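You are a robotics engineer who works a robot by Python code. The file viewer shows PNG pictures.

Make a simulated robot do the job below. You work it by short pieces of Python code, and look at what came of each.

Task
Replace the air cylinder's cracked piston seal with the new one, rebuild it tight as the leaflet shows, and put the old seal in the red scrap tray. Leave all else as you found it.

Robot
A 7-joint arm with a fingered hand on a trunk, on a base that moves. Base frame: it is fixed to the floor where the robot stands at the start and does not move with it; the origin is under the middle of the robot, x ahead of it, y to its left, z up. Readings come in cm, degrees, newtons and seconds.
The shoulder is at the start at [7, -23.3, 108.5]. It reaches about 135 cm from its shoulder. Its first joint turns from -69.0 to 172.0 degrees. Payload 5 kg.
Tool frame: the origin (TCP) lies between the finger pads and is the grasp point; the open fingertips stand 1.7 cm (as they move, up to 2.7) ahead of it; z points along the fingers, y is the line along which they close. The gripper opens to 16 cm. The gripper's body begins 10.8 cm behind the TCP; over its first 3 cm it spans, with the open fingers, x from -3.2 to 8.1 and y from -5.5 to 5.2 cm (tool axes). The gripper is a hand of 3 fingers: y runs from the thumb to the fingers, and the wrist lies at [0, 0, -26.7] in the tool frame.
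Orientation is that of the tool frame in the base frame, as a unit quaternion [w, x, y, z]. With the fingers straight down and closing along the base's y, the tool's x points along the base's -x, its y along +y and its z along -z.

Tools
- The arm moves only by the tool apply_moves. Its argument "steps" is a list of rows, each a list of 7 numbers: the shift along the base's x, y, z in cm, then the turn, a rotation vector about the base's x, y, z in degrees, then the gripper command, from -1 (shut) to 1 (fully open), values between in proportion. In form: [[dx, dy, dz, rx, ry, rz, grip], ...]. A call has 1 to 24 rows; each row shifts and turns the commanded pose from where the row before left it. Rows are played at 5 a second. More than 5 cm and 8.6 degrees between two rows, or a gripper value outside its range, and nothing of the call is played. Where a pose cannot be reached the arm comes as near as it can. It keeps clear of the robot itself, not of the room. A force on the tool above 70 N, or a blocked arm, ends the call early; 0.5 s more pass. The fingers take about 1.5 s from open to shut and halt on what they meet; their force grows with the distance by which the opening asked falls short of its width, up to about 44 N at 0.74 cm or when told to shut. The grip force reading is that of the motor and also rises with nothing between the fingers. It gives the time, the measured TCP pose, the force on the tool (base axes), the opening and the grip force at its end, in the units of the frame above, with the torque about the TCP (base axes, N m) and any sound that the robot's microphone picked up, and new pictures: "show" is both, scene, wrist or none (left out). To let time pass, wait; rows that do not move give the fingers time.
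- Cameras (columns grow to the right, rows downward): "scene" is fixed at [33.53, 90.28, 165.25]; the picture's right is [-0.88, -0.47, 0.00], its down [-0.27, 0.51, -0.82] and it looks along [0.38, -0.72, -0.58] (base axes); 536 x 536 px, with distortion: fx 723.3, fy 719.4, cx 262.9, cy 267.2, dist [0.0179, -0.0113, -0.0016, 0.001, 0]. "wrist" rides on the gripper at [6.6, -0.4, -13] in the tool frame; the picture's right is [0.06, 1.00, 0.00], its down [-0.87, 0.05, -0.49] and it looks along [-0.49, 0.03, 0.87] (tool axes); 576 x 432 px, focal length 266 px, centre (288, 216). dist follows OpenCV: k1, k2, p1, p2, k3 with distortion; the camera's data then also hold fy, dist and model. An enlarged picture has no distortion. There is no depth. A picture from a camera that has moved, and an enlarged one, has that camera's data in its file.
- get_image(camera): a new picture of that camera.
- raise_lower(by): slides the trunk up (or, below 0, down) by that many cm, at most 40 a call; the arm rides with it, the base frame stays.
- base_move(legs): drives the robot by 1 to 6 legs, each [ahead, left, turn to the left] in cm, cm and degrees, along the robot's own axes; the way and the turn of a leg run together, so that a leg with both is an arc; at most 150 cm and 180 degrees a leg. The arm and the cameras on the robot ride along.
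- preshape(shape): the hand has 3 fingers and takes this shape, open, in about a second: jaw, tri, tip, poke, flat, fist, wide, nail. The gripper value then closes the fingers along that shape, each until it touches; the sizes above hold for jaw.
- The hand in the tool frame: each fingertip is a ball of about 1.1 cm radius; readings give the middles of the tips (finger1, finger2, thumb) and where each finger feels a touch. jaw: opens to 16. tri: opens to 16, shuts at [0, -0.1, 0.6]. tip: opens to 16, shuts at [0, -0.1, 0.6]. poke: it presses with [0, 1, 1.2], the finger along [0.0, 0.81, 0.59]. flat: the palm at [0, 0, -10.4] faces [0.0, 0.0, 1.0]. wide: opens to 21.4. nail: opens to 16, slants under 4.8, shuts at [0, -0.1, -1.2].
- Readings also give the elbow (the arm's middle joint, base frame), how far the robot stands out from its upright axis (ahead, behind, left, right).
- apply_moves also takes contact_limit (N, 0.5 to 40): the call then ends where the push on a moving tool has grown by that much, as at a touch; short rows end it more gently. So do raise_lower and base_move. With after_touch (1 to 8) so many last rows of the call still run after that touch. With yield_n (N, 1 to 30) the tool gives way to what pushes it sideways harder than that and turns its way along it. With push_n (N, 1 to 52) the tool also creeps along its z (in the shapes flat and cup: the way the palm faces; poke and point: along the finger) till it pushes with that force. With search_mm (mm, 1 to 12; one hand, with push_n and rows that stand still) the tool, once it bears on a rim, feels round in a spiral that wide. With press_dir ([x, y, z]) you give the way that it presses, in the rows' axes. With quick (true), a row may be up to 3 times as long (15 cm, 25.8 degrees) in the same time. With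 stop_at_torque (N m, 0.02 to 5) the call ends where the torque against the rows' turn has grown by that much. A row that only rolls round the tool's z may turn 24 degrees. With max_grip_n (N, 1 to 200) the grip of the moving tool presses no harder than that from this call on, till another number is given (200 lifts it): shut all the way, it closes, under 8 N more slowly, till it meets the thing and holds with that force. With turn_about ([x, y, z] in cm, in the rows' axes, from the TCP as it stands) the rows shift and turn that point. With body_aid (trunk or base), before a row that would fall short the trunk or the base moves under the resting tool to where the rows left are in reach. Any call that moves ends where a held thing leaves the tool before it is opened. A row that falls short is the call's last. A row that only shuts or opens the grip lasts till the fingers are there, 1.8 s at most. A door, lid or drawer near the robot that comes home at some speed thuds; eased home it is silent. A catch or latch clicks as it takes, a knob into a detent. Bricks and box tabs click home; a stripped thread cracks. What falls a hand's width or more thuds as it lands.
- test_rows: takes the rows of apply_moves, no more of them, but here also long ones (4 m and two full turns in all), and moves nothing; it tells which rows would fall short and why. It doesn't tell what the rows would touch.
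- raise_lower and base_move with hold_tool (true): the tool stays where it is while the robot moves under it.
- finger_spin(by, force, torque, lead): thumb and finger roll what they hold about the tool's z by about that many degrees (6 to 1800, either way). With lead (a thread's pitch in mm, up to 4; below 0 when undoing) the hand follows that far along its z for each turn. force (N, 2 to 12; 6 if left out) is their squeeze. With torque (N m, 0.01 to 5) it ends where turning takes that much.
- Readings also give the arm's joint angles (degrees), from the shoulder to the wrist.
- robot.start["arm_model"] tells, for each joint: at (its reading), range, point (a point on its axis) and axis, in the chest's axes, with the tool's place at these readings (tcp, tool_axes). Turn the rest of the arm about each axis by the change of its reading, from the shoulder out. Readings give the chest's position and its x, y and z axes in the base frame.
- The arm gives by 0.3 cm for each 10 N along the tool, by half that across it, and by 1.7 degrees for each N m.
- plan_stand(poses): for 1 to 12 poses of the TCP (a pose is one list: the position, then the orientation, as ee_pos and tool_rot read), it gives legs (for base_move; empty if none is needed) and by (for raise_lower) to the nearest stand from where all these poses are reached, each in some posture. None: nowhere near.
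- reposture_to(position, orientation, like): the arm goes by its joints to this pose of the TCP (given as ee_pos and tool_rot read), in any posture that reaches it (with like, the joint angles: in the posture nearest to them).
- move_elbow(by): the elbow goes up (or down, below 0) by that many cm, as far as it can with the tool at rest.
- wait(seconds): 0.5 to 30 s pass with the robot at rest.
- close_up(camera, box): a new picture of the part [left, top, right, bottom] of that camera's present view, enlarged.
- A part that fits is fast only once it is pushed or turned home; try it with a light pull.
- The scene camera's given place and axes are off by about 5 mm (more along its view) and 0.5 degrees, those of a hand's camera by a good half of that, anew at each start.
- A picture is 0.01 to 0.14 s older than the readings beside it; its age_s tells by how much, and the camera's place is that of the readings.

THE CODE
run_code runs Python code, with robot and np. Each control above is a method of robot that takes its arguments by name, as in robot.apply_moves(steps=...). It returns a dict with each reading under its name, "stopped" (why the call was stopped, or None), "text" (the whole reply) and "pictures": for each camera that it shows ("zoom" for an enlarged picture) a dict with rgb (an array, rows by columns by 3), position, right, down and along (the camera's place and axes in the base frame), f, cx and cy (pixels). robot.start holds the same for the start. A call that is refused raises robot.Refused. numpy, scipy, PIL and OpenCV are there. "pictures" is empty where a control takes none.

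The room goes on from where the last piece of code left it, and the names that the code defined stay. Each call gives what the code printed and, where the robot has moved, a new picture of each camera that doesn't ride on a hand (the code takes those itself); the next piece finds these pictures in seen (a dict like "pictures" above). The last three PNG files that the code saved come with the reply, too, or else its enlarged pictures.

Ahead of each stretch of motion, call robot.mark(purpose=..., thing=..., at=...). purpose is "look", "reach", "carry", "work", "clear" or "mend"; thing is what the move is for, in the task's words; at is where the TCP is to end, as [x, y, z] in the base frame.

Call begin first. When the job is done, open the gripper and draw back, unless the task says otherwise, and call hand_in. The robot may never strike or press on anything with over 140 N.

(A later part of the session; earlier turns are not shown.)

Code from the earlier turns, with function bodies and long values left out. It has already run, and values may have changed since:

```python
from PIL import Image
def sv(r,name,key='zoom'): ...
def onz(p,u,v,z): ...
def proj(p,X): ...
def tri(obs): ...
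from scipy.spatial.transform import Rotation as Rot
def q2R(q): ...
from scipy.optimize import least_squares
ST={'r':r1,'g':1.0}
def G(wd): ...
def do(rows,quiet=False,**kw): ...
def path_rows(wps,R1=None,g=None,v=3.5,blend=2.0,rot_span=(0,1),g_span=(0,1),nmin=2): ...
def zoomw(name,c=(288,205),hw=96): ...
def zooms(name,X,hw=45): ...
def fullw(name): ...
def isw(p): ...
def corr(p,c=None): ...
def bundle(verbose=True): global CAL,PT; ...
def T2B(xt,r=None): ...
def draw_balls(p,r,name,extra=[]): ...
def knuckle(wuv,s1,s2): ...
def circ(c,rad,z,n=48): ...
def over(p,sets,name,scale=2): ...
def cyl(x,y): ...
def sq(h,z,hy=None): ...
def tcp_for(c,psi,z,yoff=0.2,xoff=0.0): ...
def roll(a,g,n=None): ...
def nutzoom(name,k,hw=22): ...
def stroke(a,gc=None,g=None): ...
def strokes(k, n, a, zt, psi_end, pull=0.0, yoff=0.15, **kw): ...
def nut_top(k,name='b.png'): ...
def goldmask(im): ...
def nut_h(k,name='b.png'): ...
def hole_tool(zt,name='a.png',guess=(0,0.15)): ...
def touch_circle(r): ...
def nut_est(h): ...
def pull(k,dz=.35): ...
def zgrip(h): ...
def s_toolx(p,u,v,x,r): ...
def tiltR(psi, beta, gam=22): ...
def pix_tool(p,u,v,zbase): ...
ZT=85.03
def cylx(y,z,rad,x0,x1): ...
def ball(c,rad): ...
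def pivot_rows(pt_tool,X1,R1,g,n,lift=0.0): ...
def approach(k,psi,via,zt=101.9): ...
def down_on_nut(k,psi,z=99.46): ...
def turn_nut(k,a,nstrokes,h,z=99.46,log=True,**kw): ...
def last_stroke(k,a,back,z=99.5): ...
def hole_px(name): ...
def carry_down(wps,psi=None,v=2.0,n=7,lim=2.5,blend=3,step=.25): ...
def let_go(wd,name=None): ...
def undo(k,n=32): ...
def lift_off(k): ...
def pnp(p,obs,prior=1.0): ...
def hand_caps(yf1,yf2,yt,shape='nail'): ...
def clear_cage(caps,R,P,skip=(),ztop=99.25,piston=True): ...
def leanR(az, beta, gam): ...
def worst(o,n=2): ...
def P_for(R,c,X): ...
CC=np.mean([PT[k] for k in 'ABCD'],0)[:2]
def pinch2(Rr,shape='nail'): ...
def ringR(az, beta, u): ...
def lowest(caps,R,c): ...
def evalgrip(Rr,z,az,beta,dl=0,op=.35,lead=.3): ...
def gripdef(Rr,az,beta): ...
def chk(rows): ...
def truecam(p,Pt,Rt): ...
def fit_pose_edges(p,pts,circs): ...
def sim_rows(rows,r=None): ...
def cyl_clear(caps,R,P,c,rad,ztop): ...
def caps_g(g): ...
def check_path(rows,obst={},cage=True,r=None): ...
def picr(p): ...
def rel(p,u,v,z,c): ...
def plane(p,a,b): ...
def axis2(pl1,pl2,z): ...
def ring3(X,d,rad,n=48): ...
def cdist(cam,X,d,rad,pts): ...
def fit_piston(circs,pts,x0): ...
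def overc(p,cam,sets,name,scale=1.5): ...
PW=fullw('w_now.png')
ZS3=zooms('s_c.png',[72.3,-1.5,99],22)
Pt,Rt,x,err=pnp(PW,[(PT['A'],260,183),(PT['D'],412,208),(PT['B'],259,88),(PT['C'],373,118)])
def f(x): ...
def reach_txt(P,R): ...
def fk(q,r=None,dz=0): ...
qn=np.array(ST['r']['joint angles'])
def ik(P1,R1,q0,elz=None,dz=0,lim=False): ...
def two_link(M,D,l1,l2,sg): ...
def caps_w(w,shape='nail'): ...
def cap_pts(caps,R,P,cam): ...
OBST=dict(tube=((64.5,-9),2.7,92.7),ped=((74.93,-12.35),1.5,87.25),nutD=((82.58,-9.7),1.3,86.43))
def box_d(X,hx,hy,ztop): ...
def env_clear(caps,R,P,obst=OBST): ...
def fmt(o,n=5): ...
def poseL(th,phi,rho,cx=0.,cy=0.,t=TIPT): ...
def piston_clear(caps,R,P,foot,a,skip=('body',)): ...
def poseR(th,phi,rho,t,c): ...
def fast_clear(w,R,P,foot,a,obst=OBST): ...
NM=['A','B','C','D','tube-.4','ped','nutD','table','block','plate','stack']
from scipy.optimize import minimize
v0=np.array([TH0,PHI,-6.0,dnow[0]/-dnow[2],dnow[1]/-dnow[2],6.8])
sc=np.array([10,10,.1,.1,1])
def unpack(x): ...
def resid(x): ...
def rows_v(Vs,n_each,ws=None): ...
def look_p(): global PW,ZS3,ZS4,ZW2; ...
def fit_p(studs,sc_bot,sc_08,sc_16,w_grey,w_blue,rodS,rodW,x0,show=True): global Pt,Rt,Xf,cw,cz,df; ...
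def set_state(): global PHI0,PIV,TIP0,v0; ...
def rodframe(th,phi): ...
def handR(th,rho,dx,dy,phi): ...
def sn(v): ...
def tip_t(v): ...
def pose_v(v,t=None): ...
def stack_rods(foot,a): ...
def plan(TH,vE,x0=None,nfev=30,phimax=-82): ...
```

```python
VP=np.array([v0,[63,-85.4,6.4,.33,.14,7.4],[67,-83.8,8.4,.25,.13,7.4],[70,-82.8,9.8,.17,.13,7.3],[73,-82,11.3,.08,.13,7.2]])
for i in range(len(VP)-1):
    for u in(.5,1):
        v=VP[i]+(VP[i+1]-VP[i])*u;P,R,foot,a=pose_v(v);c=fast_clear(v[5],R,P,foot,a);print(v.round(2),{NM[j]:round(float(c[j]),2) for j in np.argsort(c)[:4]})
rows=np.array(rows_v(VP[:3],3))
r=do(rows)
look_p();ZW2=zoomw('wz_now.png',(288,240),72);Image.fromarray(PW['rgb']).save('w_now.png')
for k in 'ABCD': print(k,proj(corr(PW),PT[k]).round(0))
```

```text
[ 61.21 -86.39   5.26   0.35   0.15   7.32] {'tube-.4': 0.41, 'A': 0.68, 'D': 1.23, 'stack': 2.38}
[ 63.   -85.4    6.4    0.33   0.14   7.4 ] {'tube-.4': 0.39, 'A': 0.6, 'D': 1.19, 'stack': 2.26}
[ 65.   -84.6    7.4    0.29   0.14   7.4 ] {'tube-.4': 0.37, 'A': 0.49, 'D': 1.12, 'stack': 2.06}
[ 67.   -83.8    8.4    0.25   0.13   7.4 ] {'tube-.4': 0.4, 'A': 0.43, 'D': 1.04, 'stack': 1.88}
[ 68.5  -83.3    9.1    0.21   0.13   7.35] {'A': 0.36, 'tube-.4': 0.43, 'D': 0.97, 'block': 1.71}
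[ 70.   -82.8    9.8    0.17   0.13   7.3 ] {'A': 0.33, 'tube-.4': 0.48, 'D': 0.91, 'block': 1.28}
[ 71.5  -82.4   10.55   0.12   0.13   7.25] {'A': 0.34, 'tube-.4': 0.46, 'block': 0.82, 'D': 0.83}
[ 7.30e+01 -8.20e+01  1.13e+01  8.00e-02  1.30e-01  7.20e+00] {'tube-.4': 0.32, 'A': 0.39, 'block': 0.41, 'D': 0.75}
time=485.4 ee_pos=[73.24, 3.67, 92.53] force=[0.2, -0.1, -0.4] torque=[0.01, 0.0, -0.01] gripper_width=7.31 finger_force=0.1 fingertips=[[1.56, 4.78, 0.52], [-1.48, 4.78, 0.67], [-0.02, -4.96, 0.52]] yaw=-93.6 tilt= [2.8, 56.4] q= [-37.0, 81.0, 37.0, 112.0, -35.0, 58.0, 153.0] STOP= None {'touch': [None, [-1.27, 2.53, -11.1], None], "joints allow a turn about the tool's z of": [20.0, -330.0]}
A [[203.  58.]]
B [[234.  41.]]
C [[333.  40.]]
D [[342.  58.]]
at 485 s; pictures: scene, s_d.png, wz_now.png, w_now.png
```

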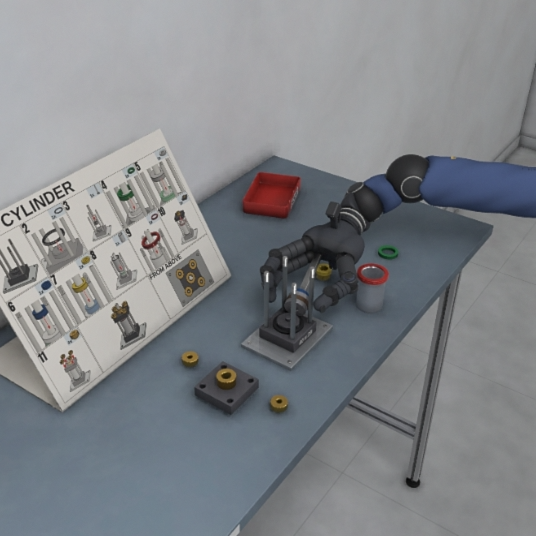

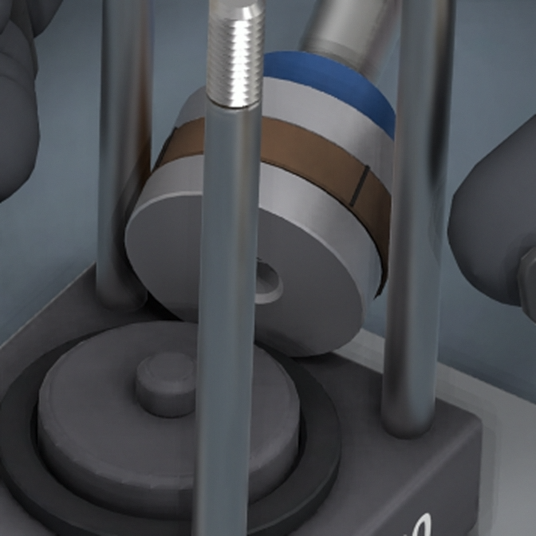

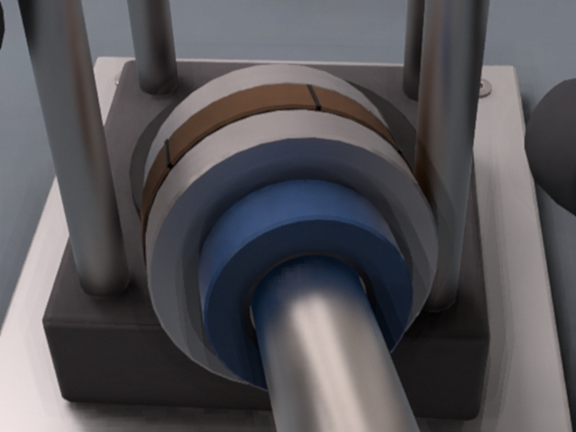

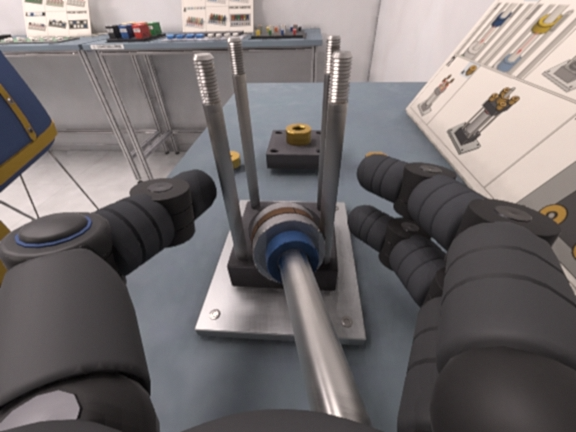

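```python
fit_p([(PT['A'],203,58),(PT['D'],342,57),(PT['B'],234,40),(PT['C'],334,39)],
 [(125,235),(145,203),(190,194),(265,211),(320,248),(361,305),(345,345),(300,356),(160,300)],[(160,170),(195,154),(265,163),(352,207),(382,260)],[(180,128),(200,119),(265,120),(330,141),(380,180)],
 [(149,260),(170,200),(230,152),(290,138),(360,155),(415,203),(436,260),(165,330),(215,375)],[308,307],[(235,338)][:0]+[],[(296,275),(338,400)],[73.2,3.6,89.6,71,-86],show=False) if False else None
Image.fromarray(ZS3['rgb']).save('s_c.png')
```

```text
at 485 s; pictures: s_c.png
```

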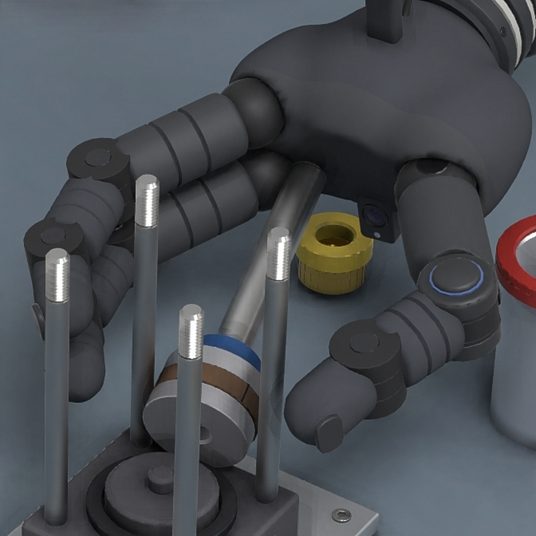

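```python
fit_p([(PT['A'],203,58),(PT['D'],342,57),(PT['B'],234,40),(PT['C'],334,39)],
 [(125,235),(145,203),(190,194),(265,211),(320,248),(361,305),(345,345),(300,356),(160,300)],[(160,170),(195,154),(265,163),(352,207),(382,260)],[(180,128),(200,119),(265,120),(330,141),(380,180)],
 [(149,260),(170,200),(230,152),(290,138),(360,155),(415,203),(436,260),(165,330),(215,375)],[308,307],[(235,332),(306,176)],[(296,275),(338,400)],[73.2,3.6,89.6,71,-86])
set_state()
```

```text
hand [73.22  3.67 92.5 ] [-0.02  0.   -0.03 -0.05  0.03  0.01] 0.6
foot [73.11  3.98 89.65] th,phi [ 74.2 -84. ] corner [73.18  3.46 87.8 ] tip [74.36 -7.84 93.02] tip in tool [ -1.28   1.81 -11.36] res [ 3.6  5.1  1.9  1.1  5.7  3.7  0.5  0.8  0.3  0.8  2.   0.4  3.8  0.8
  0.5  0.6  1.8  1.5  1.8  0.3  3.1  1.1  2.5 10.1 10.4  0.9  0.9  0.4
  1.2  4.8 -8.2 -2.5  0.7 -2. ]
v0 [ 74.18 -83.98   7.4    0.12   0.14   7.31] tip [ -1.28   1.81 -11.36]
at 485 s; pictures: o1.png, o2.png, o3.png
```

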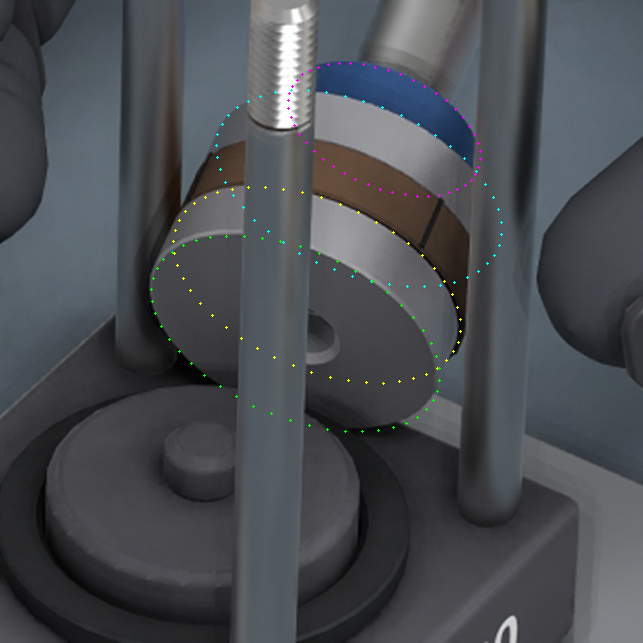

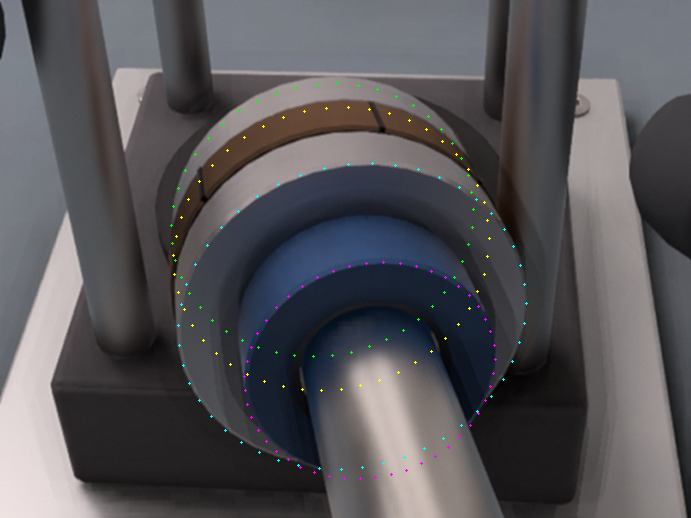

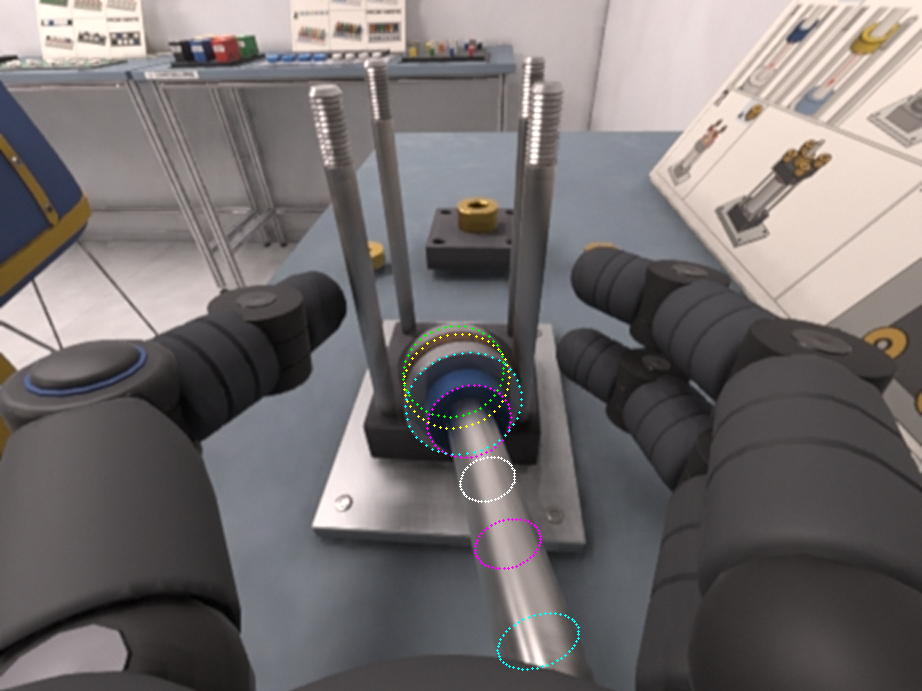

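```python
def best_final(th,ws,dxs,phis=(-90,-55)):
    best=None
    for p0 in(-8.4,-7.4,-6.4):
        def cost(x):
            v=[th,x[0]*10,x[1]*10,np.clip(x[2]*.1,*dxs),np.clip(x[3]*.1,.14,.22) if min(ws)<4 else x[3]*.1,0];P,R,foot,a=pose_v(v)
            c=np.concatenate([fast_clear(w,R,P,foot,a)[:(-1 if w<4.6 else None)] for w in ws]);cost.v=v
            return np.log(np.exp(-c*15).sum())/15
        s=minimize(cost,[p0,1.5,np.mean(dxs)*10,1.7],method='Nelder-Mead',options=dict(xatol=.03,fatol=.005,maxfev=200));cost(s.x)
        if best is None or s.fun<best[0]: best=(s.fun,cost.v)
    v=best[1];P,R,foot,a=pose_v(v);c=np.min([fast_clear(w,R,P,foot,a) for w in ws],0)
    print(np.round(v,2),{NM[i]:round(float(c[i]),2) for i in np.argsort(c)[:6]},round(stack_rods(foot,a),2),ik(P,R,qn,99)[0][[4,6]].round(0))
for th in(76,80,84,88):
    best_final(th,(3.3,4,4.7),(-.16,-.08))
    best_final(th,(7.2,6.6,6.1,5.6,5.1,4.8),(-.15,.1))
```

```text
[ 76.   -31.02  -7.53  -0.08   0.22   0.  ] {'stack': -0.64, 'D': 0.92, 'C': 0.96, 'block': 0.97, 'A': 2.2, 'plate': 2.87} -0.08 [ 63. 220.]
[ 7.600e+01 -5.473e+01  1.780e+00 -2.000e-02  1.800e-01  0.000e+00] {'stack': 0.58, 'D': 0.6, 'C': 0.64, 'A': 0.72, 'block': 0.84, 'tube-.4': 1.52} -0.29 [-105.   86.]
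[ 80.   -83.49  16.26  -0.11   0.2    0.  ] {'stack': -0.51, 'D': 0.1, 'A': 0.11, 'block': 0.11, 'tube-.4': 0.57, 'plate': 1.18} 0.02 [-54. 153.]
[ 80.   -50.09   1.04   0.1    0.21   0.  ] {'C': 0.81, 'A': 0.81, 'D': 0.83, 'stack': 0.85, 'tube-.4': 2.01, 'block': 2.17} -0.25 [-125.   61.]
[ 8.400e+01 -8.568e+01  2.471e+01 -8.000e-02  1.800e-01  0.000e+00] {'stack': -0.27, 'block': 0.16, 'A': 0.17, 'D': 0.23, 'plate': 0.35, 'tube-.4': 0.39} 0.07 [-47. 164.]
[ 84.   -46.33   4.74   0.1    0.21   0.  ] {'stack': 0.9, 'C': 0.94, 'A': 0.97, 'D': 1.05, 'block': 1.79, 'nutD': 1.88} -0.14 [ 60. 227.]
[ 8.800e+01 -8.493e+01  2.268e+01 -8.000e-02  1.700e-01  0.000e+00] {'stack': -0.18, 'block': 0.11, 'plate': 0.23, 'tube-.4': 0.26, 'D': 0.26, 'table': 0.4} 0.11 [-41. 164.]
[ 8.800e+01 -4.271e+01 -2.820e+00 -3.000e-02  1.800e-01  0.000e+00] {'stack': 0.58, 'D': 0.61, 'C': 0.67, 'block': 0.73, 'nutD': 1.03, 'A': 1.83} -0.07 [ 53. 214.]
at 485 s; pictures: none, as the robot has not moved
```

```python
for vE in ([85,-72,8,.05,.16,7.6],[85,-70,8,.08,.16,8],[87,-70,8,.03,.16,8],[84,-66,8,.08,.18,8],[88,-72,8,0,.16,8]):
    vE=np.array(vE,float);worst={}
    for u in np.linspace(.2,1,5):
        v=v0+(vE-v0)*u;P,R,foot,a=pose_v(v)
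        for k,x in env_clear(caps_w(v[5]),R,P).items():
            if x[0]<worst.get(k,(9,))[0]: worst[k]=x
    rows=rows_v(np.array([v0,vE]),8)
    print(vE,fmt(worst,6),'tip',(foot+a*12.35).round(1),chk(rows),round(stack_rods(foot,a),2))
```

```text
[ 8.5e+01 -7.2e+01  8.0e+00  5.0e-02  1.6e-01  7.6e+00] A:td=0.40 tube:body=0.98 D:f2d=1.01 block:f2d=1.33 ped:wrist=1.38 table:f2K=2.99 tip [77.  -8.1 90.8] True 0.01
[ 8.5e+01 -7.0e+01  8.0e+00  8.0e-02  1.6e-01  8.0e+00] A:td=0.47 tube:body=1.06 D:f2d=1.06 ped:wrist=1.26 block:f2d=1.69 C:f2n=2.99 tip [77.4 -7.9 90.8] True 0.02
[ 8.7e+01 -7.0e+01  8.0e+00  3.0e-02  1.6e-01  8.0e+00] A:td=0.47 ped:wrist=0.95 tube:tp=0.98 D:f2d=1.05 block:f2d=1.22 table:f2K=2.65 tip [77.4 -8.  90.4] True 0.01
[ 8.4e+01 -6.6e+01  8.0e+00  8.0e-02  1.8e-01  8.0e+00] A:td=0.40 D:f2d=1.12 tube:body=1.24 ped:wrist=1.73 block:f2d=1.77 C:f2n=2.76 tip [78.2 -7.6 91. ] True -0.19
[ 88.   -72.     8.     0.     0.16   8.  ] A:td=0.47 ped:wrist=0.76 tube:tp=0.85 block:f2d=1.01 D:f2d=1.03 table:f2K=2.30 tip [77.  -8.2 90.2] True -0.05
at 485 s; pictures: scene
```

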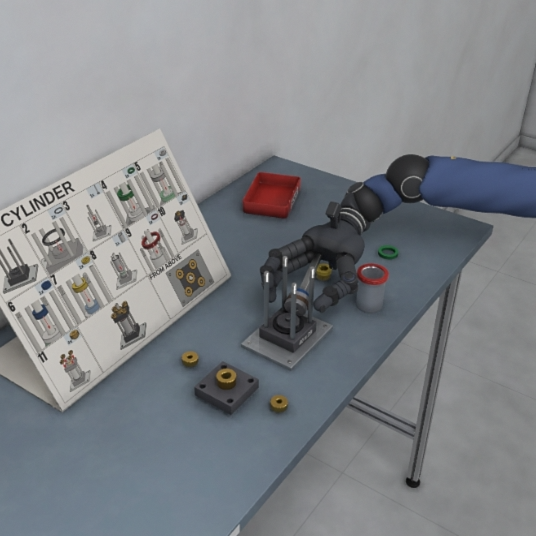

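```python
vE=np.array([85,-71,8,.06,.16,7.8])
rows=np.array(rows_v(np.array([v0,vE]),10));rows[:2,:3]+=Rt.apply([0,0,.05])
print(rows[[0,-1]].round(2))
robot.mark(purpose='mend',thing='lay the piston down gently',at=[float(x) for x in pose_v(vE)[0]])
r=do(rows)
look_p();ZW2=zoomw('wz_now.png',(288,225),72);Image.fromarray(PW['rgb']).save('w_now.png');Image.fromarray(ZS3['rgb']).save('s_c.png')
for k in 'ABCD': print(k,proj(corr(PW),PT[k]).round(0))
```

```text
[[ 0.04 -0.03 -0.08  0.71  0.17  1.2  -0.08]
 [ 0.04 -0.05 -0.08  0.66  0.33  1.22 -0.03]]
time=487.8 ee_pos=[73.82, 3.03, 91.78] force=[0.2, -3.2, -0.5] torque=[-0.02, 0.01, 0.0] gripper_width=7.71 finger_force=0.0 fingertips=[[1.56, 4.86, 0.57], [-1.57, 5.07, 0.64], [0.0, -5.03, 0.42]] yaw=-80.6 tilt= [-9.6, 56.4] q= [-39.0, 92.0, 23.0, 104.0, -5.0, 76.0, 165.0] STOP= None {'touch': [None, [-1.3, 2.5, -10.96], None], "joints allow a turn about the tool's z of": [0.0, -360.0]}
A [[198.  39.]]
B [[247.  40.]]
C [[336.  33.]]
D [[318.  31.]]
at 488 s; pictures: scene, wz_now.png, w_now.png, s_c.png
```

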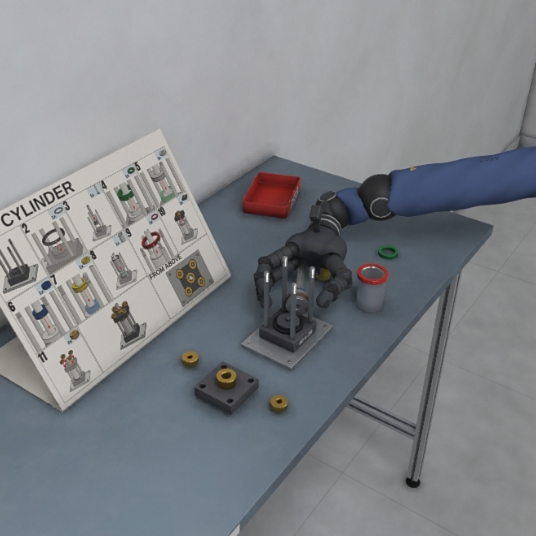

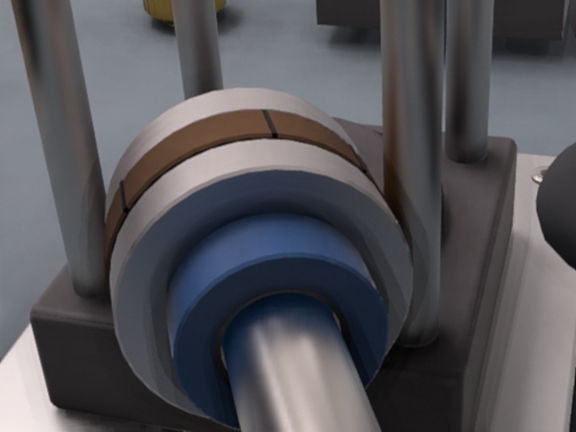

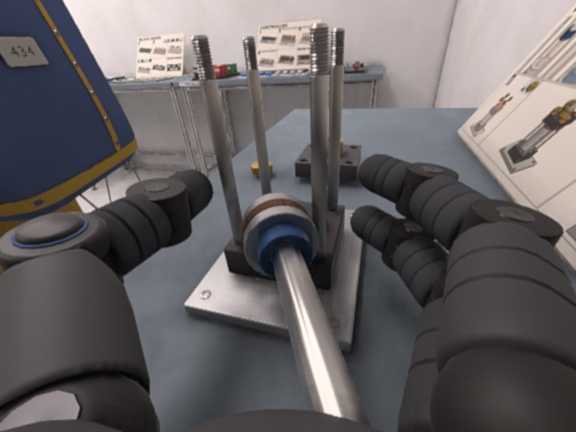

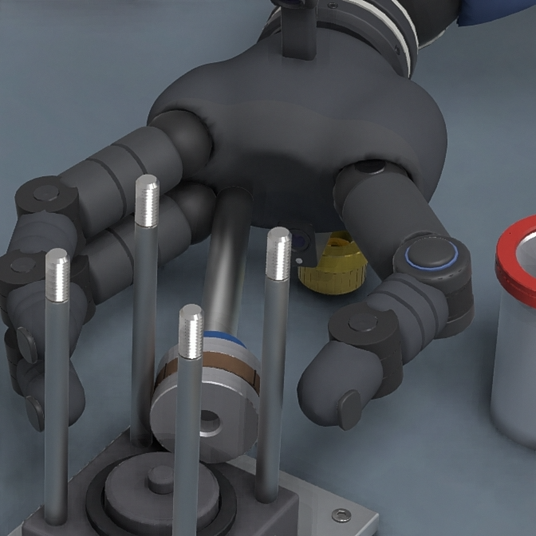

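```python
zt=q2R(ST['r']['tool_rot']).apply([0,0,1]);g=ST['g']
r=do([[*(-zt*s),0,0,0,g] for s in [.06]*8+[.1,.12,.15,.2]])
look_p();Image.fromarray(PW['rgb']).save('w_now.png');Image.fromarray(ZS3['rgb']).save('s_c.png')
```

```text
time=491.0 ee_pos=[73.97, 2.03, 91.62] force=[-0.1, 0.6, 0.1] torque=[0.01, -0.01, -0.01] gripper_width=7.76 finger_force=0.0 fingertips=[[1.56, 4.86, 0.57], [-1.43, 5.0, 0.68], [0.0, -5.03, 0.42]] yaw=-80.7 tilt= [-9.6, 56.4] q= [-39.0, 92.0, 22.0, 103.0, -7.0, 77.0, 164.0] STOP= None {"joints allow a turn about the tool's z of": [10.0, -360.0]}
at 491 s; pictures: scene, s_d.png, w_now.png, s_c.png
```

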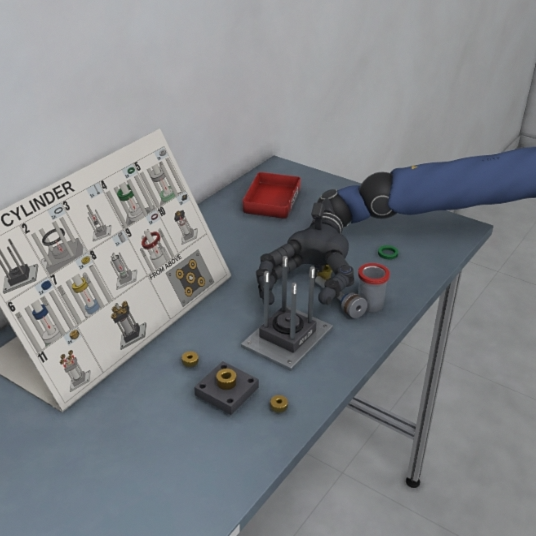

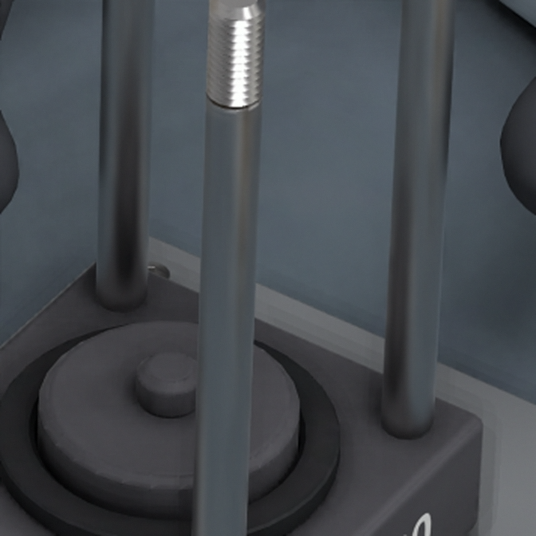

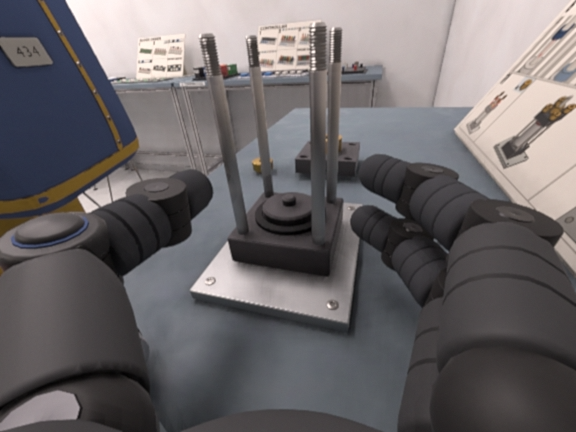

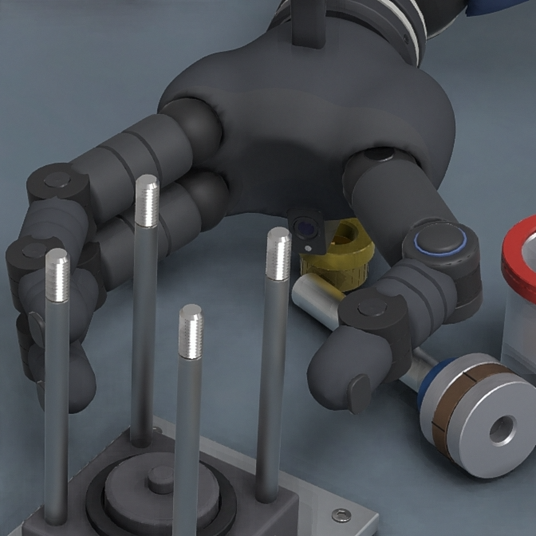

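```python
ZL=zooms('s_c.png',[69,-6,87],50)
ZL2=zooms('s_d.png',[65,-5,87],26)
sv(robot.get_image(camera='scene'),'sc.png','scene');
```

```text
at 491 s; pictures: s_c.png, s_d.png, sc.png
```

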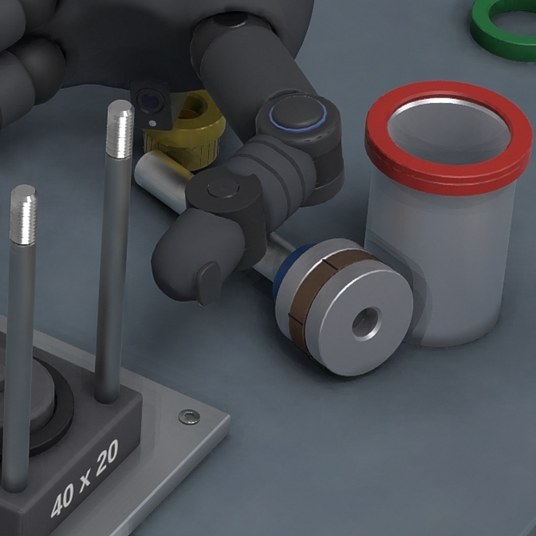

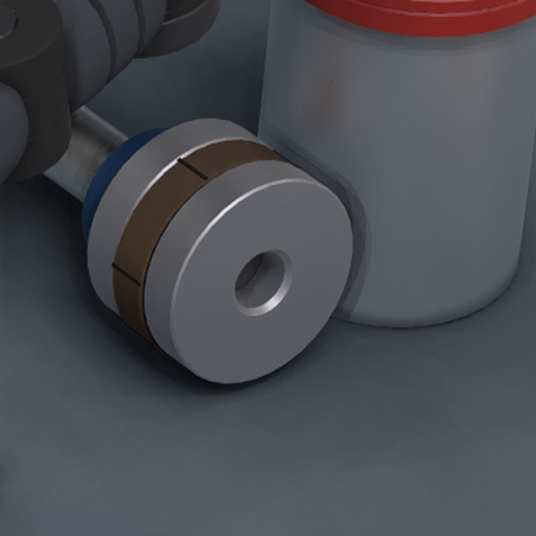

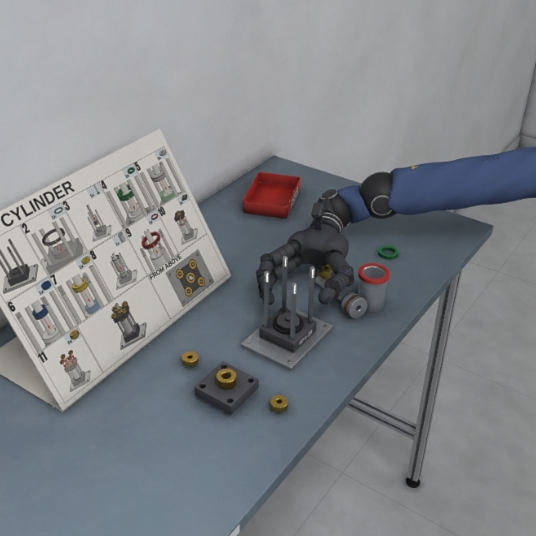

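```python
cL=corr(ZL);cL2=corr(ZL2)
def f(x):
    X=x[:3];d=np.array([np.sin(x[3])*np.cos(x[4]),np.sin(x[3])*np.sin(x[4]),np.cos(x[3])])
    res=[cdist(cL2,X+d*.03,d,1.9,[(172,320),(190,255),(240,197),(295,179),(340,205),(352,260),(325,330),(265,377),(215,381),(182,360)]),cdist(cL2,X+d*.8,d,1.94,[(146,300),(162,235),(205,183),(265,160)]),
         (proj(cL,X+d*12.35)[0]-[152,168])*1.5,[((X+d*1.6)[2]-ZT-1.96)/.02,((X+d*12.3)[2]-ZT-.7)/.02]]
    return np.concatenate(res)
s=least_squares(f,[65,-3.5,87.1,np.radians(96.5),np.radians(-35)],x_scale=[.1,.1,.1,.01,.01],jac='3-point');x=s.x
XL=x[:3];dL=np.array([np.sin(x[3])*np.cos(x[4]),np.sin(x[3])*np.sin(x[4]),np.cos(x[3])]);print(XL.round(2),np.degrees(x[3:]).round(1),(XL+dL*12.35).round(2),s.fun.round(1))
TC=onz(cL,448,131,92.65);print('tube top',TC, onz(cL,438,302,ZT))
over(ZL,[ring3(XL+dL*h,dL,rr) for h,rr in[(3.4,1.3),(2.4,1.925),(0,1.925),(12.35,.7)]]+[circ(TC,2.7,92.65),circ(TC,2.3,ZT)],'o1.png',1.5)
```

```text
[64.73 -4.16 87.19] [ 96.8 -31.3] [ 75.21 -10.53  85.72] [ 0.6  0.4  2.6  2.1  1.6  0.1  2.9  1.6  0.2  1.8  2.7  0.9  0.6  0.5
  0.6  0.9  0.5 -0.3]
tube top [64.00253462 -8.14756527 92.65      ] [63.9457666  -9.00653276 85.03      ]
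at 491 s; pictures: o1.png
```

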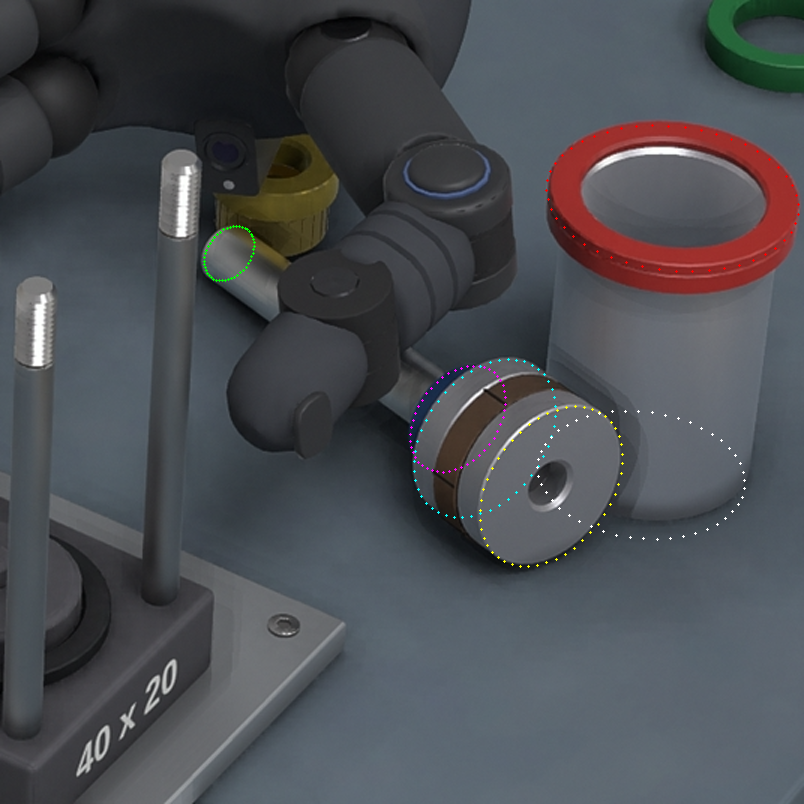

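```python
OBST['tube']=((64.0,-8.6),2.75,92.7)
def frame_xz(x,z):
    x=np.array(x,float);x/=np.linalg.norm(x);z=np.array(z,float);z=z-x*(x@z);z/=np.linalg.norm(z);return Rot.from_matrix(np.stack([x,np.cross(z,x),z],1))
CR=np.array([0,-.1,-1.2])
RP=frame_xz(-dL,[0,0,-1])
for h in(7,7.5,8,8.5):
    PP=P_for(RP,CR,XL+dL*h);print(h,PP.round(2),fmt(env_clear(caps_w(3.0),RP,PP),6))
HG=7.7;PP=P_for(RP,CR,XL+dL*HG)
def Rins(az): return frame_xz([0,0,-1],[np.cos(np.radians(az)),np.sin(np.radians(az)),0])
for az in(-7.5,-15,0):
    RI=Rins(az);PI_=P_for(RI,CR,[*CC,88.8+HG]);print(az,PI_.round(2),fmt(env_clear(caps_w(1.2),RI,PI_),5),'|',fmt(env_clear(caps_w(2.6),RI,PI_),4))
RI=Rins(-7.5);PI_=P_for(RI,CR,[*CC,88.8+HG])
q4=lambda R:[float(x) for x in np.roll(R.as_quat(),1)]
print(robot.plan_stand(poses=[[*map(float,PP),*q4(RP)],[*map(float,PI_),*q4(RI)],[*map(float,PI_+[0,0,13]),*q4(RI)]])['text'])
r0=ST['r'];Ra=q2R(r0['tool_rot']);Pa=np.array(r0['ee_pos'])
def seg(P0,R0_,P1,R1,n=3,g=0.):
    dv=(R1*R0_.inv()).as_rotvec(degrees=True);return [[*map(float,(P1-P0)/n),*map(float,dv/n),g]]*n
up=np.array([0,0,1.])
rows=seg(Pa,Ra,Pa+10*up,Ra,1)+seg(Pa+10*up,Ra,PP+10*up,RP,4)+seg(PP+10*up,RP,PP,RP,1)+seg(PP,RP,PP+10*up,RP,1)+seg(PP+10*up,RP,PI_+13*up,RI,6)+seg(PI_+13*up,RI,PI_,RI,4)
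print(robot.test_rows(steps=rows)['text'])
```

```text
7 [70.6  -7.61 85.16] table:f2n=-0.02 tube:tK=1.17 plate:f1m=1.66 D:f1p=3.29 ped:td=3.45 block:f1m=3.79
7.5 [71.02 -7.87 85.11] table:f2n=-0.08 tube:tK=1.65 plate:f1m=1.76 ped:td=2.96 D:f1p=3.38 block:f1m=3.96
8 [71.45 -8.13 85.05] table:f2n=-0.14 plate:f1m=1.87 tube:tK=2.14 ped:td=2.47 D:f1p=3.51 block:f1m=4.13
8.5 [71.87 -8.38 84.99] table:f2n=-0.20 ped:td=1.98 plate:f1m=1.99 tube:tK=2.62 D:f1p=3.68 block:f1m=4.29
-7.5 [74.54  6.1  96.5 ] A:td=0.67 B:f1d=0.74 D:td=1.33 C:f1d=1.34 table:cam=2.87 | A:td=0.86 B:f1d=1.01 D:td=1.19 C:f1d=1.20
-15 [74.52  5.94 96.5 ] A:td=0.24 C:f1d=1.12 B:f1d=1.18 D:td=1.55 table:cam=2.87 | A:td=0.42 C:f1d=0.88 B:f1d=1.45 D:td=1.50
0 [74.54  6.26 96.5 ] B:f1d=0.29 D:td=1.06 A:td=1.08 C:f1d=1.56 table:cam=2.87 | B:f1d=0.55 D:td=0.87 A:td=1.26 C:f1n=1.45
legs: [[-15.0, 0.0, 0.0]]
by: 0.0
would fall short: row 11, 12, 13, 14, 15, 16, 17 (row 11: joint 4 at its end (1 is at the shoulder); short by 3.2 cm and 15.0 degrees; the last pose is in reach with the trunk moved by 20.0 cm; with body_aid the robot looks for a place from which the rows are in reach)
fingertips at the last pose, as now bent (base frame): [[75.8, 10.9, 95.1], [75.9, 10.9, 98.1], [74.3, 1.0, 96.6]]
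at 491 s; pictures: scene
```

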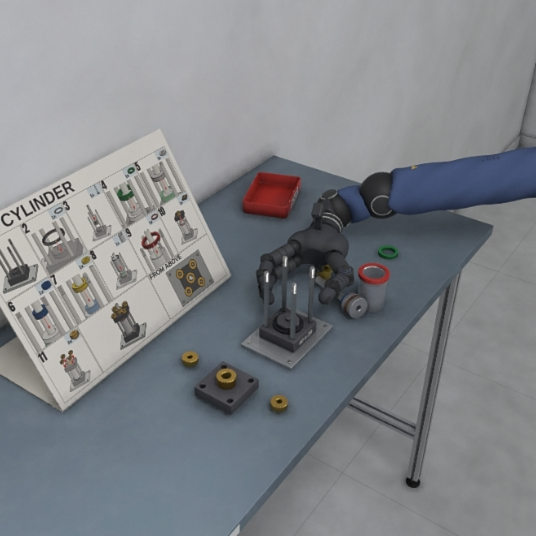

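```python
for az in(82.5,78,75):
    RI=Rins(az);PI_=P_for(RI,CR,[*CC,88.8+HG]);print(az,PI_.round(2),fmt(env_clear(caps_w(1.2),RI,PI_),6),'|',fmt(env_clear(caps_w(2.6),RI,PI_),4))
RI=Rins(80);PI_=P_for(RI,CR,[*CC,88.8+HG]);print(np.degrees((RI*RP.inv()).magnitude()))
rows=seg(Pa,Ra,Pa+10*up,Ra,1)+seg(Pa+10*up,Ra,PP+10*up,RP,4)+seg(PP+10*up,RP,PP,RP,1)+seg(PP,RP,PP+10*up,RP,1)+seg(PP+10*up,RP,PI_+13*up,RI,8)+seg(PI_+13*up,RI,PI_,RI,4)
print(robot.test_rows(steps=rows)['text'])
q=np.array(r0['joint angles'])
for P,R,g in sim_rows(rows)[2::3]:
    q,e=ik(P,R,q,lim=True);print(q.round(0),round(e,2),fk(q)[2].round(0))
```

```text
82.5 [73.39  7.36 96.5 ] D:td=0.68 A:f1d=0.77 B:f1d=1.34 C:td=1.35 tube:body=1.55 table:cam=2.87 | D:td=0.87 A:f1d=1.04 C:td=1.20 B:f1d=1.21
78 [73.49  7.35 96.5 ] D:td=0.43 tube:wrist=1.00 A:f1d=1.03 B:f1d=1.21 C:td=1.48 table:cam=2.87 | D:td=0.61 tube:wrist=1.00 B:f1d=1.02 A:f1d=1.30
75 [73.55  7.34 96.5 ] D:td=0.25 tube:wrist=0.48 B:f1d=1.12 A:f1d=1.21 C:td=1.56 table:cam=2.87 | D:td=0.43 tube:wrist=0.48 B:f1d=0.89 A:f1d=1.47
135.99774312438262
every row is in reach
fingertips at the last pose, as now bent (base frame): [[68.7, 8.8, 95.1], [68.6, 8.9, 98.1], [78.5, 6.9, 96.6]]
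[-32.  89.  30. 104. -17.  78. 168.] 0.0 [ 29. -39. 108.]
[-15. 113.  -2. 101. -16.  84. 144.] 0.0 [ 34. -34. 128.]
[-17. 134. -13. 102. -10.  80. 123.] 0.0 [ 38. -22. 144.]
[-16. 147. -16. 108. -21.  66. 100.] 0.0 [ 39. -13. 152.]
[-11. 147. -11. 117. -39.  44.  84.] 0.0 [ 35. -13. 154.]
[-19. 142. -10. 119. -36.  34.  86.] 0.0 [ 41. -16. 149.]
[-11. 147. -11. 117. -39.  44.  84.] 0.0 [ 35. -13. 154.]
[ -2. 142. -13. 122. -33.  37.  77.] 0.0 [ 28. -18. 152.]
[  7. 137. -18. 126. -27.  31.  68.] 0.0 [ 22. -23. 149.]
[ 16. 132. -24. 128. -20.  29.  57.] 0.0 [ 17. -27. 145.]
[ 24. 128. -32. 129. -11.  29.  45.] 0.0 [ 14. -31. 140.]
[ 29. 123. -39. 128.  -2.  31.  34.] 0.0 [ 14. -33. 135.]
[ 32. 118. -44. 126.   7.  36.  24.] 0.0 [ 15. -36. 130.]
[ 33. 111. -46. 123.  15.  43.  15.] 0.0 [ 18. -38. 125.]
[ 34. 103. -45. 119.  20.  51.   8.] 0.0 [ 22. -39. 119.]
[ 32. 103. -46. 119.  21.  51.   4.] 0.0 [ 23. -39. 118.]
[ 30. 102. -48. 119.  21.  51.   1.] 0.0 [ 24. -39. 117.]
[ 29. 101. -49. 118.  21.  51.  -2.] 0.0 [ 25. -39. 116.]
[ 27.  99. -51. 117.  20.  51.  -5.] 0.0 [ 25. -39. 115.]
at 491 s; pictures: scene
```

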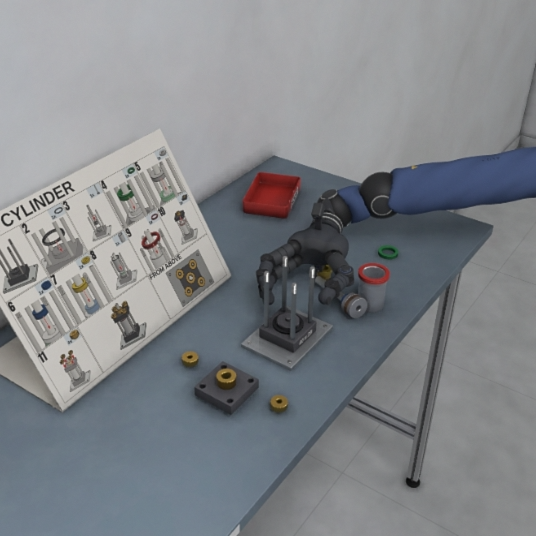

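```python
def path_clear(rows,obst=None,n=6,shape='nail',r=None):
    worst={};g0=ST['g']
    for P,R,g in sim_rows(rows,r):
        for k,x in env_clear(caps_w((g+1)*8,shape),R,P,obst or OBST).items():
            if x[0]<worst.get(k,(9,))[0]: worst[k]=x
    return fmt(worst,n)
OB2=dict(OBST,stack=((65.7,-4.8),2.3,89.2))
PH=PP-RP.apply([0,0,5.5])
rows=path_rows([Pa+[0,-1.5,7],[72.5,-5,100.5],PH],RP,G(3.0),blend=4,rot_span=(.15,.85),g_span=(.4,.9))
print(len(rows),path_clear(rows,OB2),chk(rows))
```

```text
21 tube:tP=0.49 A:td=1.21 D:f1n=1.22 ped:wrist=1.52 stack:tP=1.74 block:f2d=1.82 True
at 491 s; pictures: scene
```

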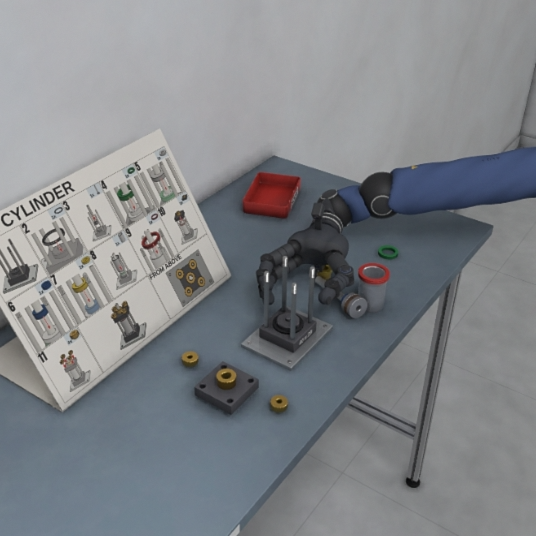

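```python
rows=path_rows([Pa+[0.4,-.2,7.5],[72.5,-5,100.5],PH],RP,G(3.0),blend=3.5,rot_span=(.18,.85),g_span=(.4,.9))
print(len(rows),path_clear(rows,OB2))
robot.mark(purpose='mend',thing='pick up the piston by its rod',at=[float(x) for x in PP])
r=do(rows)
PW=fullw('w_now.png');ZW2=zoomw('wz_now.png',(288,190),144);ZL=zooms('s_c.png',[69,-6,87],50)
```

```text
22 tube:tP=0.58 A:td=1.17 D:f1n=1.38 ped:wrist=1.52 stack:tP=1.74 block:f2d=1.83
time=496.5 ee_pos=[71.58, -8.43, 90.63] force=[0.5, -0.8, 0.8] torque=[0.0, -0.02, 0.02] gripper_width=3.07 finger_force=0.0 fingertips=[[1.52, 2.56, -1.17], [-1.46, 2.61, -1.14], [0.01, -2.68, -1.42]] yaw=-31.3 tilt= [-5.7, 3.7] q= [-13.0, 133.0, 1.0, 117.0, -57.0, 36.0, 80.0] STOP= None {"joints allow a turn about the tool's z of": [90.0, -250.0]}
at 497 s; pictures: scene, w_now.png, wz_now.png, s_c.png
```

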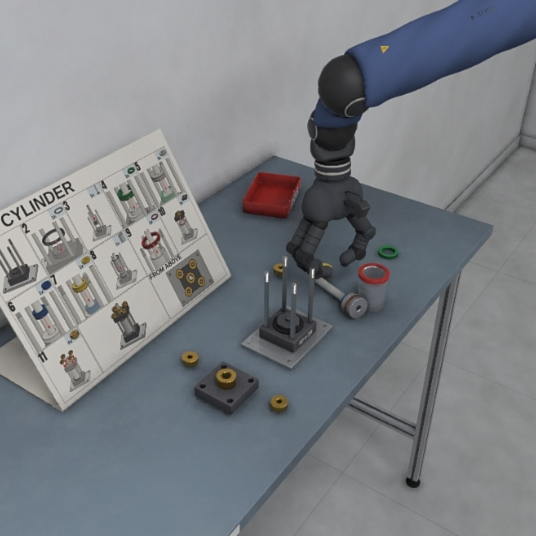

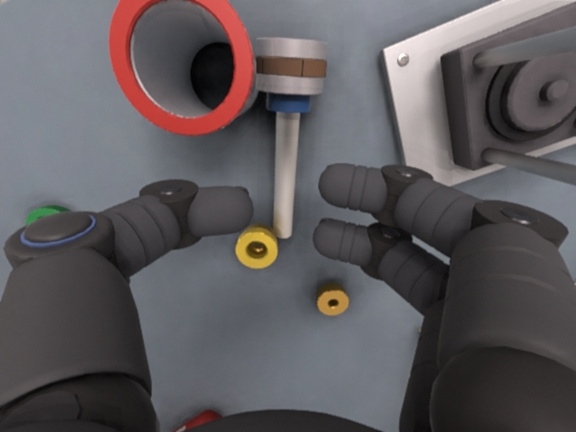

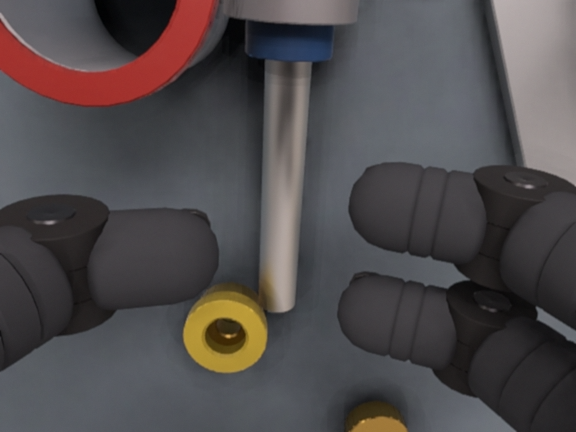

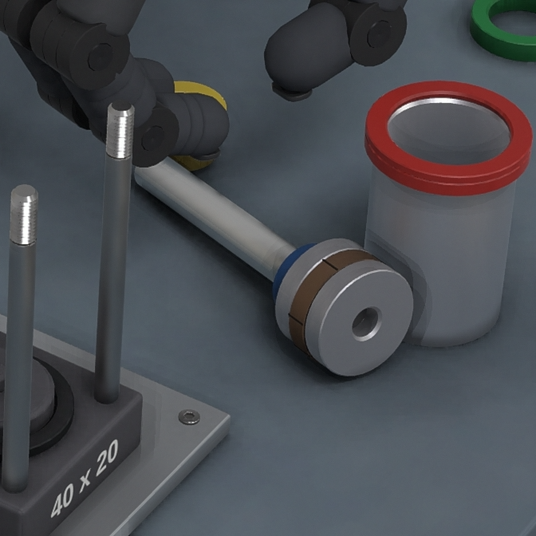

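```python
ZK=zoomw('wz2.png',(290,80),56)
c=corr(ZW2);a1=onz(c,288,62,86.78);a2=onz(c,277.5,305,85.74);print(a1,a2,(a2-a1)/np.linalg.norm(a2-a1),dL)
pr=picr(ZW2);print(np.round(pr['ee_pos'],2))
dd=(a2-a1)/np.linalg.norm(a2-a1);Xg=a1+dd*(HG-3.45);print('grip point',Xg,XL+dL*HG,'pinch now',T2B(CR,pr))
print('yellow',onz(c,226,331,87.23),tri([(c,226,331)]+[])[0] if False else '')
cw_=corr(PW);print('tube',[onz(cw_,u,v,92.5).round(2) for u,v in((111,40),(255,70),(190,135))])
PP=P_for(RP,CR,Xg);print(PP)
```

```text
[68.13516643 -6.1984557  86.78      ] [ 75.57964149 -10.60719606  85.74      ] [ 0.85428388 -0.50592094 -0.11934424] [ 0.84870466 -0.5152535  -0.11922346]
[71.75 -8.35 90.53]
grip point [71.76587293 -8.3486197  86.27278697] [71.26489599 -8.13216389 86.27260835] pinch now [71.82538946 -8.51902567 91.718838  ]
yellow [ 74.94482728 -12.35314167  87.23      ] 
tube [array([ 62.8 , -10.68,  92.5 ]), array([66.03, -6.63, 92.5 ]), array([ 66.79, -10.16,  92.5 ])]
[71.69547355 -8.18889362 85.08134603]
at 497 s; pictures: wz2.png
```

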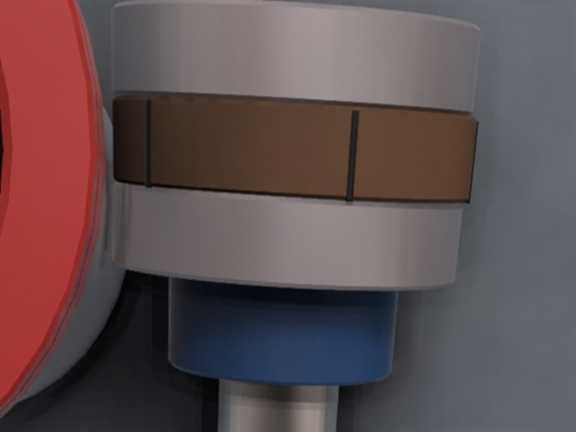

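```python
g=ST['g'];d=np.array([-.23,.27,-5.35])
r=do([[*(d*[.5,.5,.3]),0,0,0,g],[*(d*[.5,.5,.35]),0,0,0,g],[*(d*[0,0,.2]),0,0,0,g],[*(d*[0,0,.1]),0,0,0,g],[*(d*[0,0,.05]),0,0,0,g]],contact_limit=3)
ZW2=zoomw('wz_now.png',(288,190),110);ZL=zooms('s_c.png',[71,-8,87],36)
c=corr(ZW2);print(np.round(picr(ZW2)['ee_pos'],2))
over(ZW2,[[T2B(CR+[x,0,0],picr(ZW2)) for x in np.linspace(-4,4,17)]],'o1.png',1.3)
```

```text
time=499.1 ee_pos=[71.47, -8.16, 85.31] force=[-0.2, -0.5, 0.1] torque=[0.02, 0.01, 0.01] gripper_width=3.07 finger_force=0.0 fingertips=[[1.52, 2.56, -1.17], [-1.46, 2.61, -1.14], [0.01, -2.68, -1.42]] yaw=-31.3 tilt= [-5.8, 3.9] q= [-17.0, 130.0, 1.0, 118.0, -55.0, 31.0, 81.0] STOP= None {"joints allow a turn about the tool's z of": [90.0, -260.0]}
[71.38 -8.14 85.32]
at 499 s; pictures: scene, wz_now.png, s_c.png, o1.png
```

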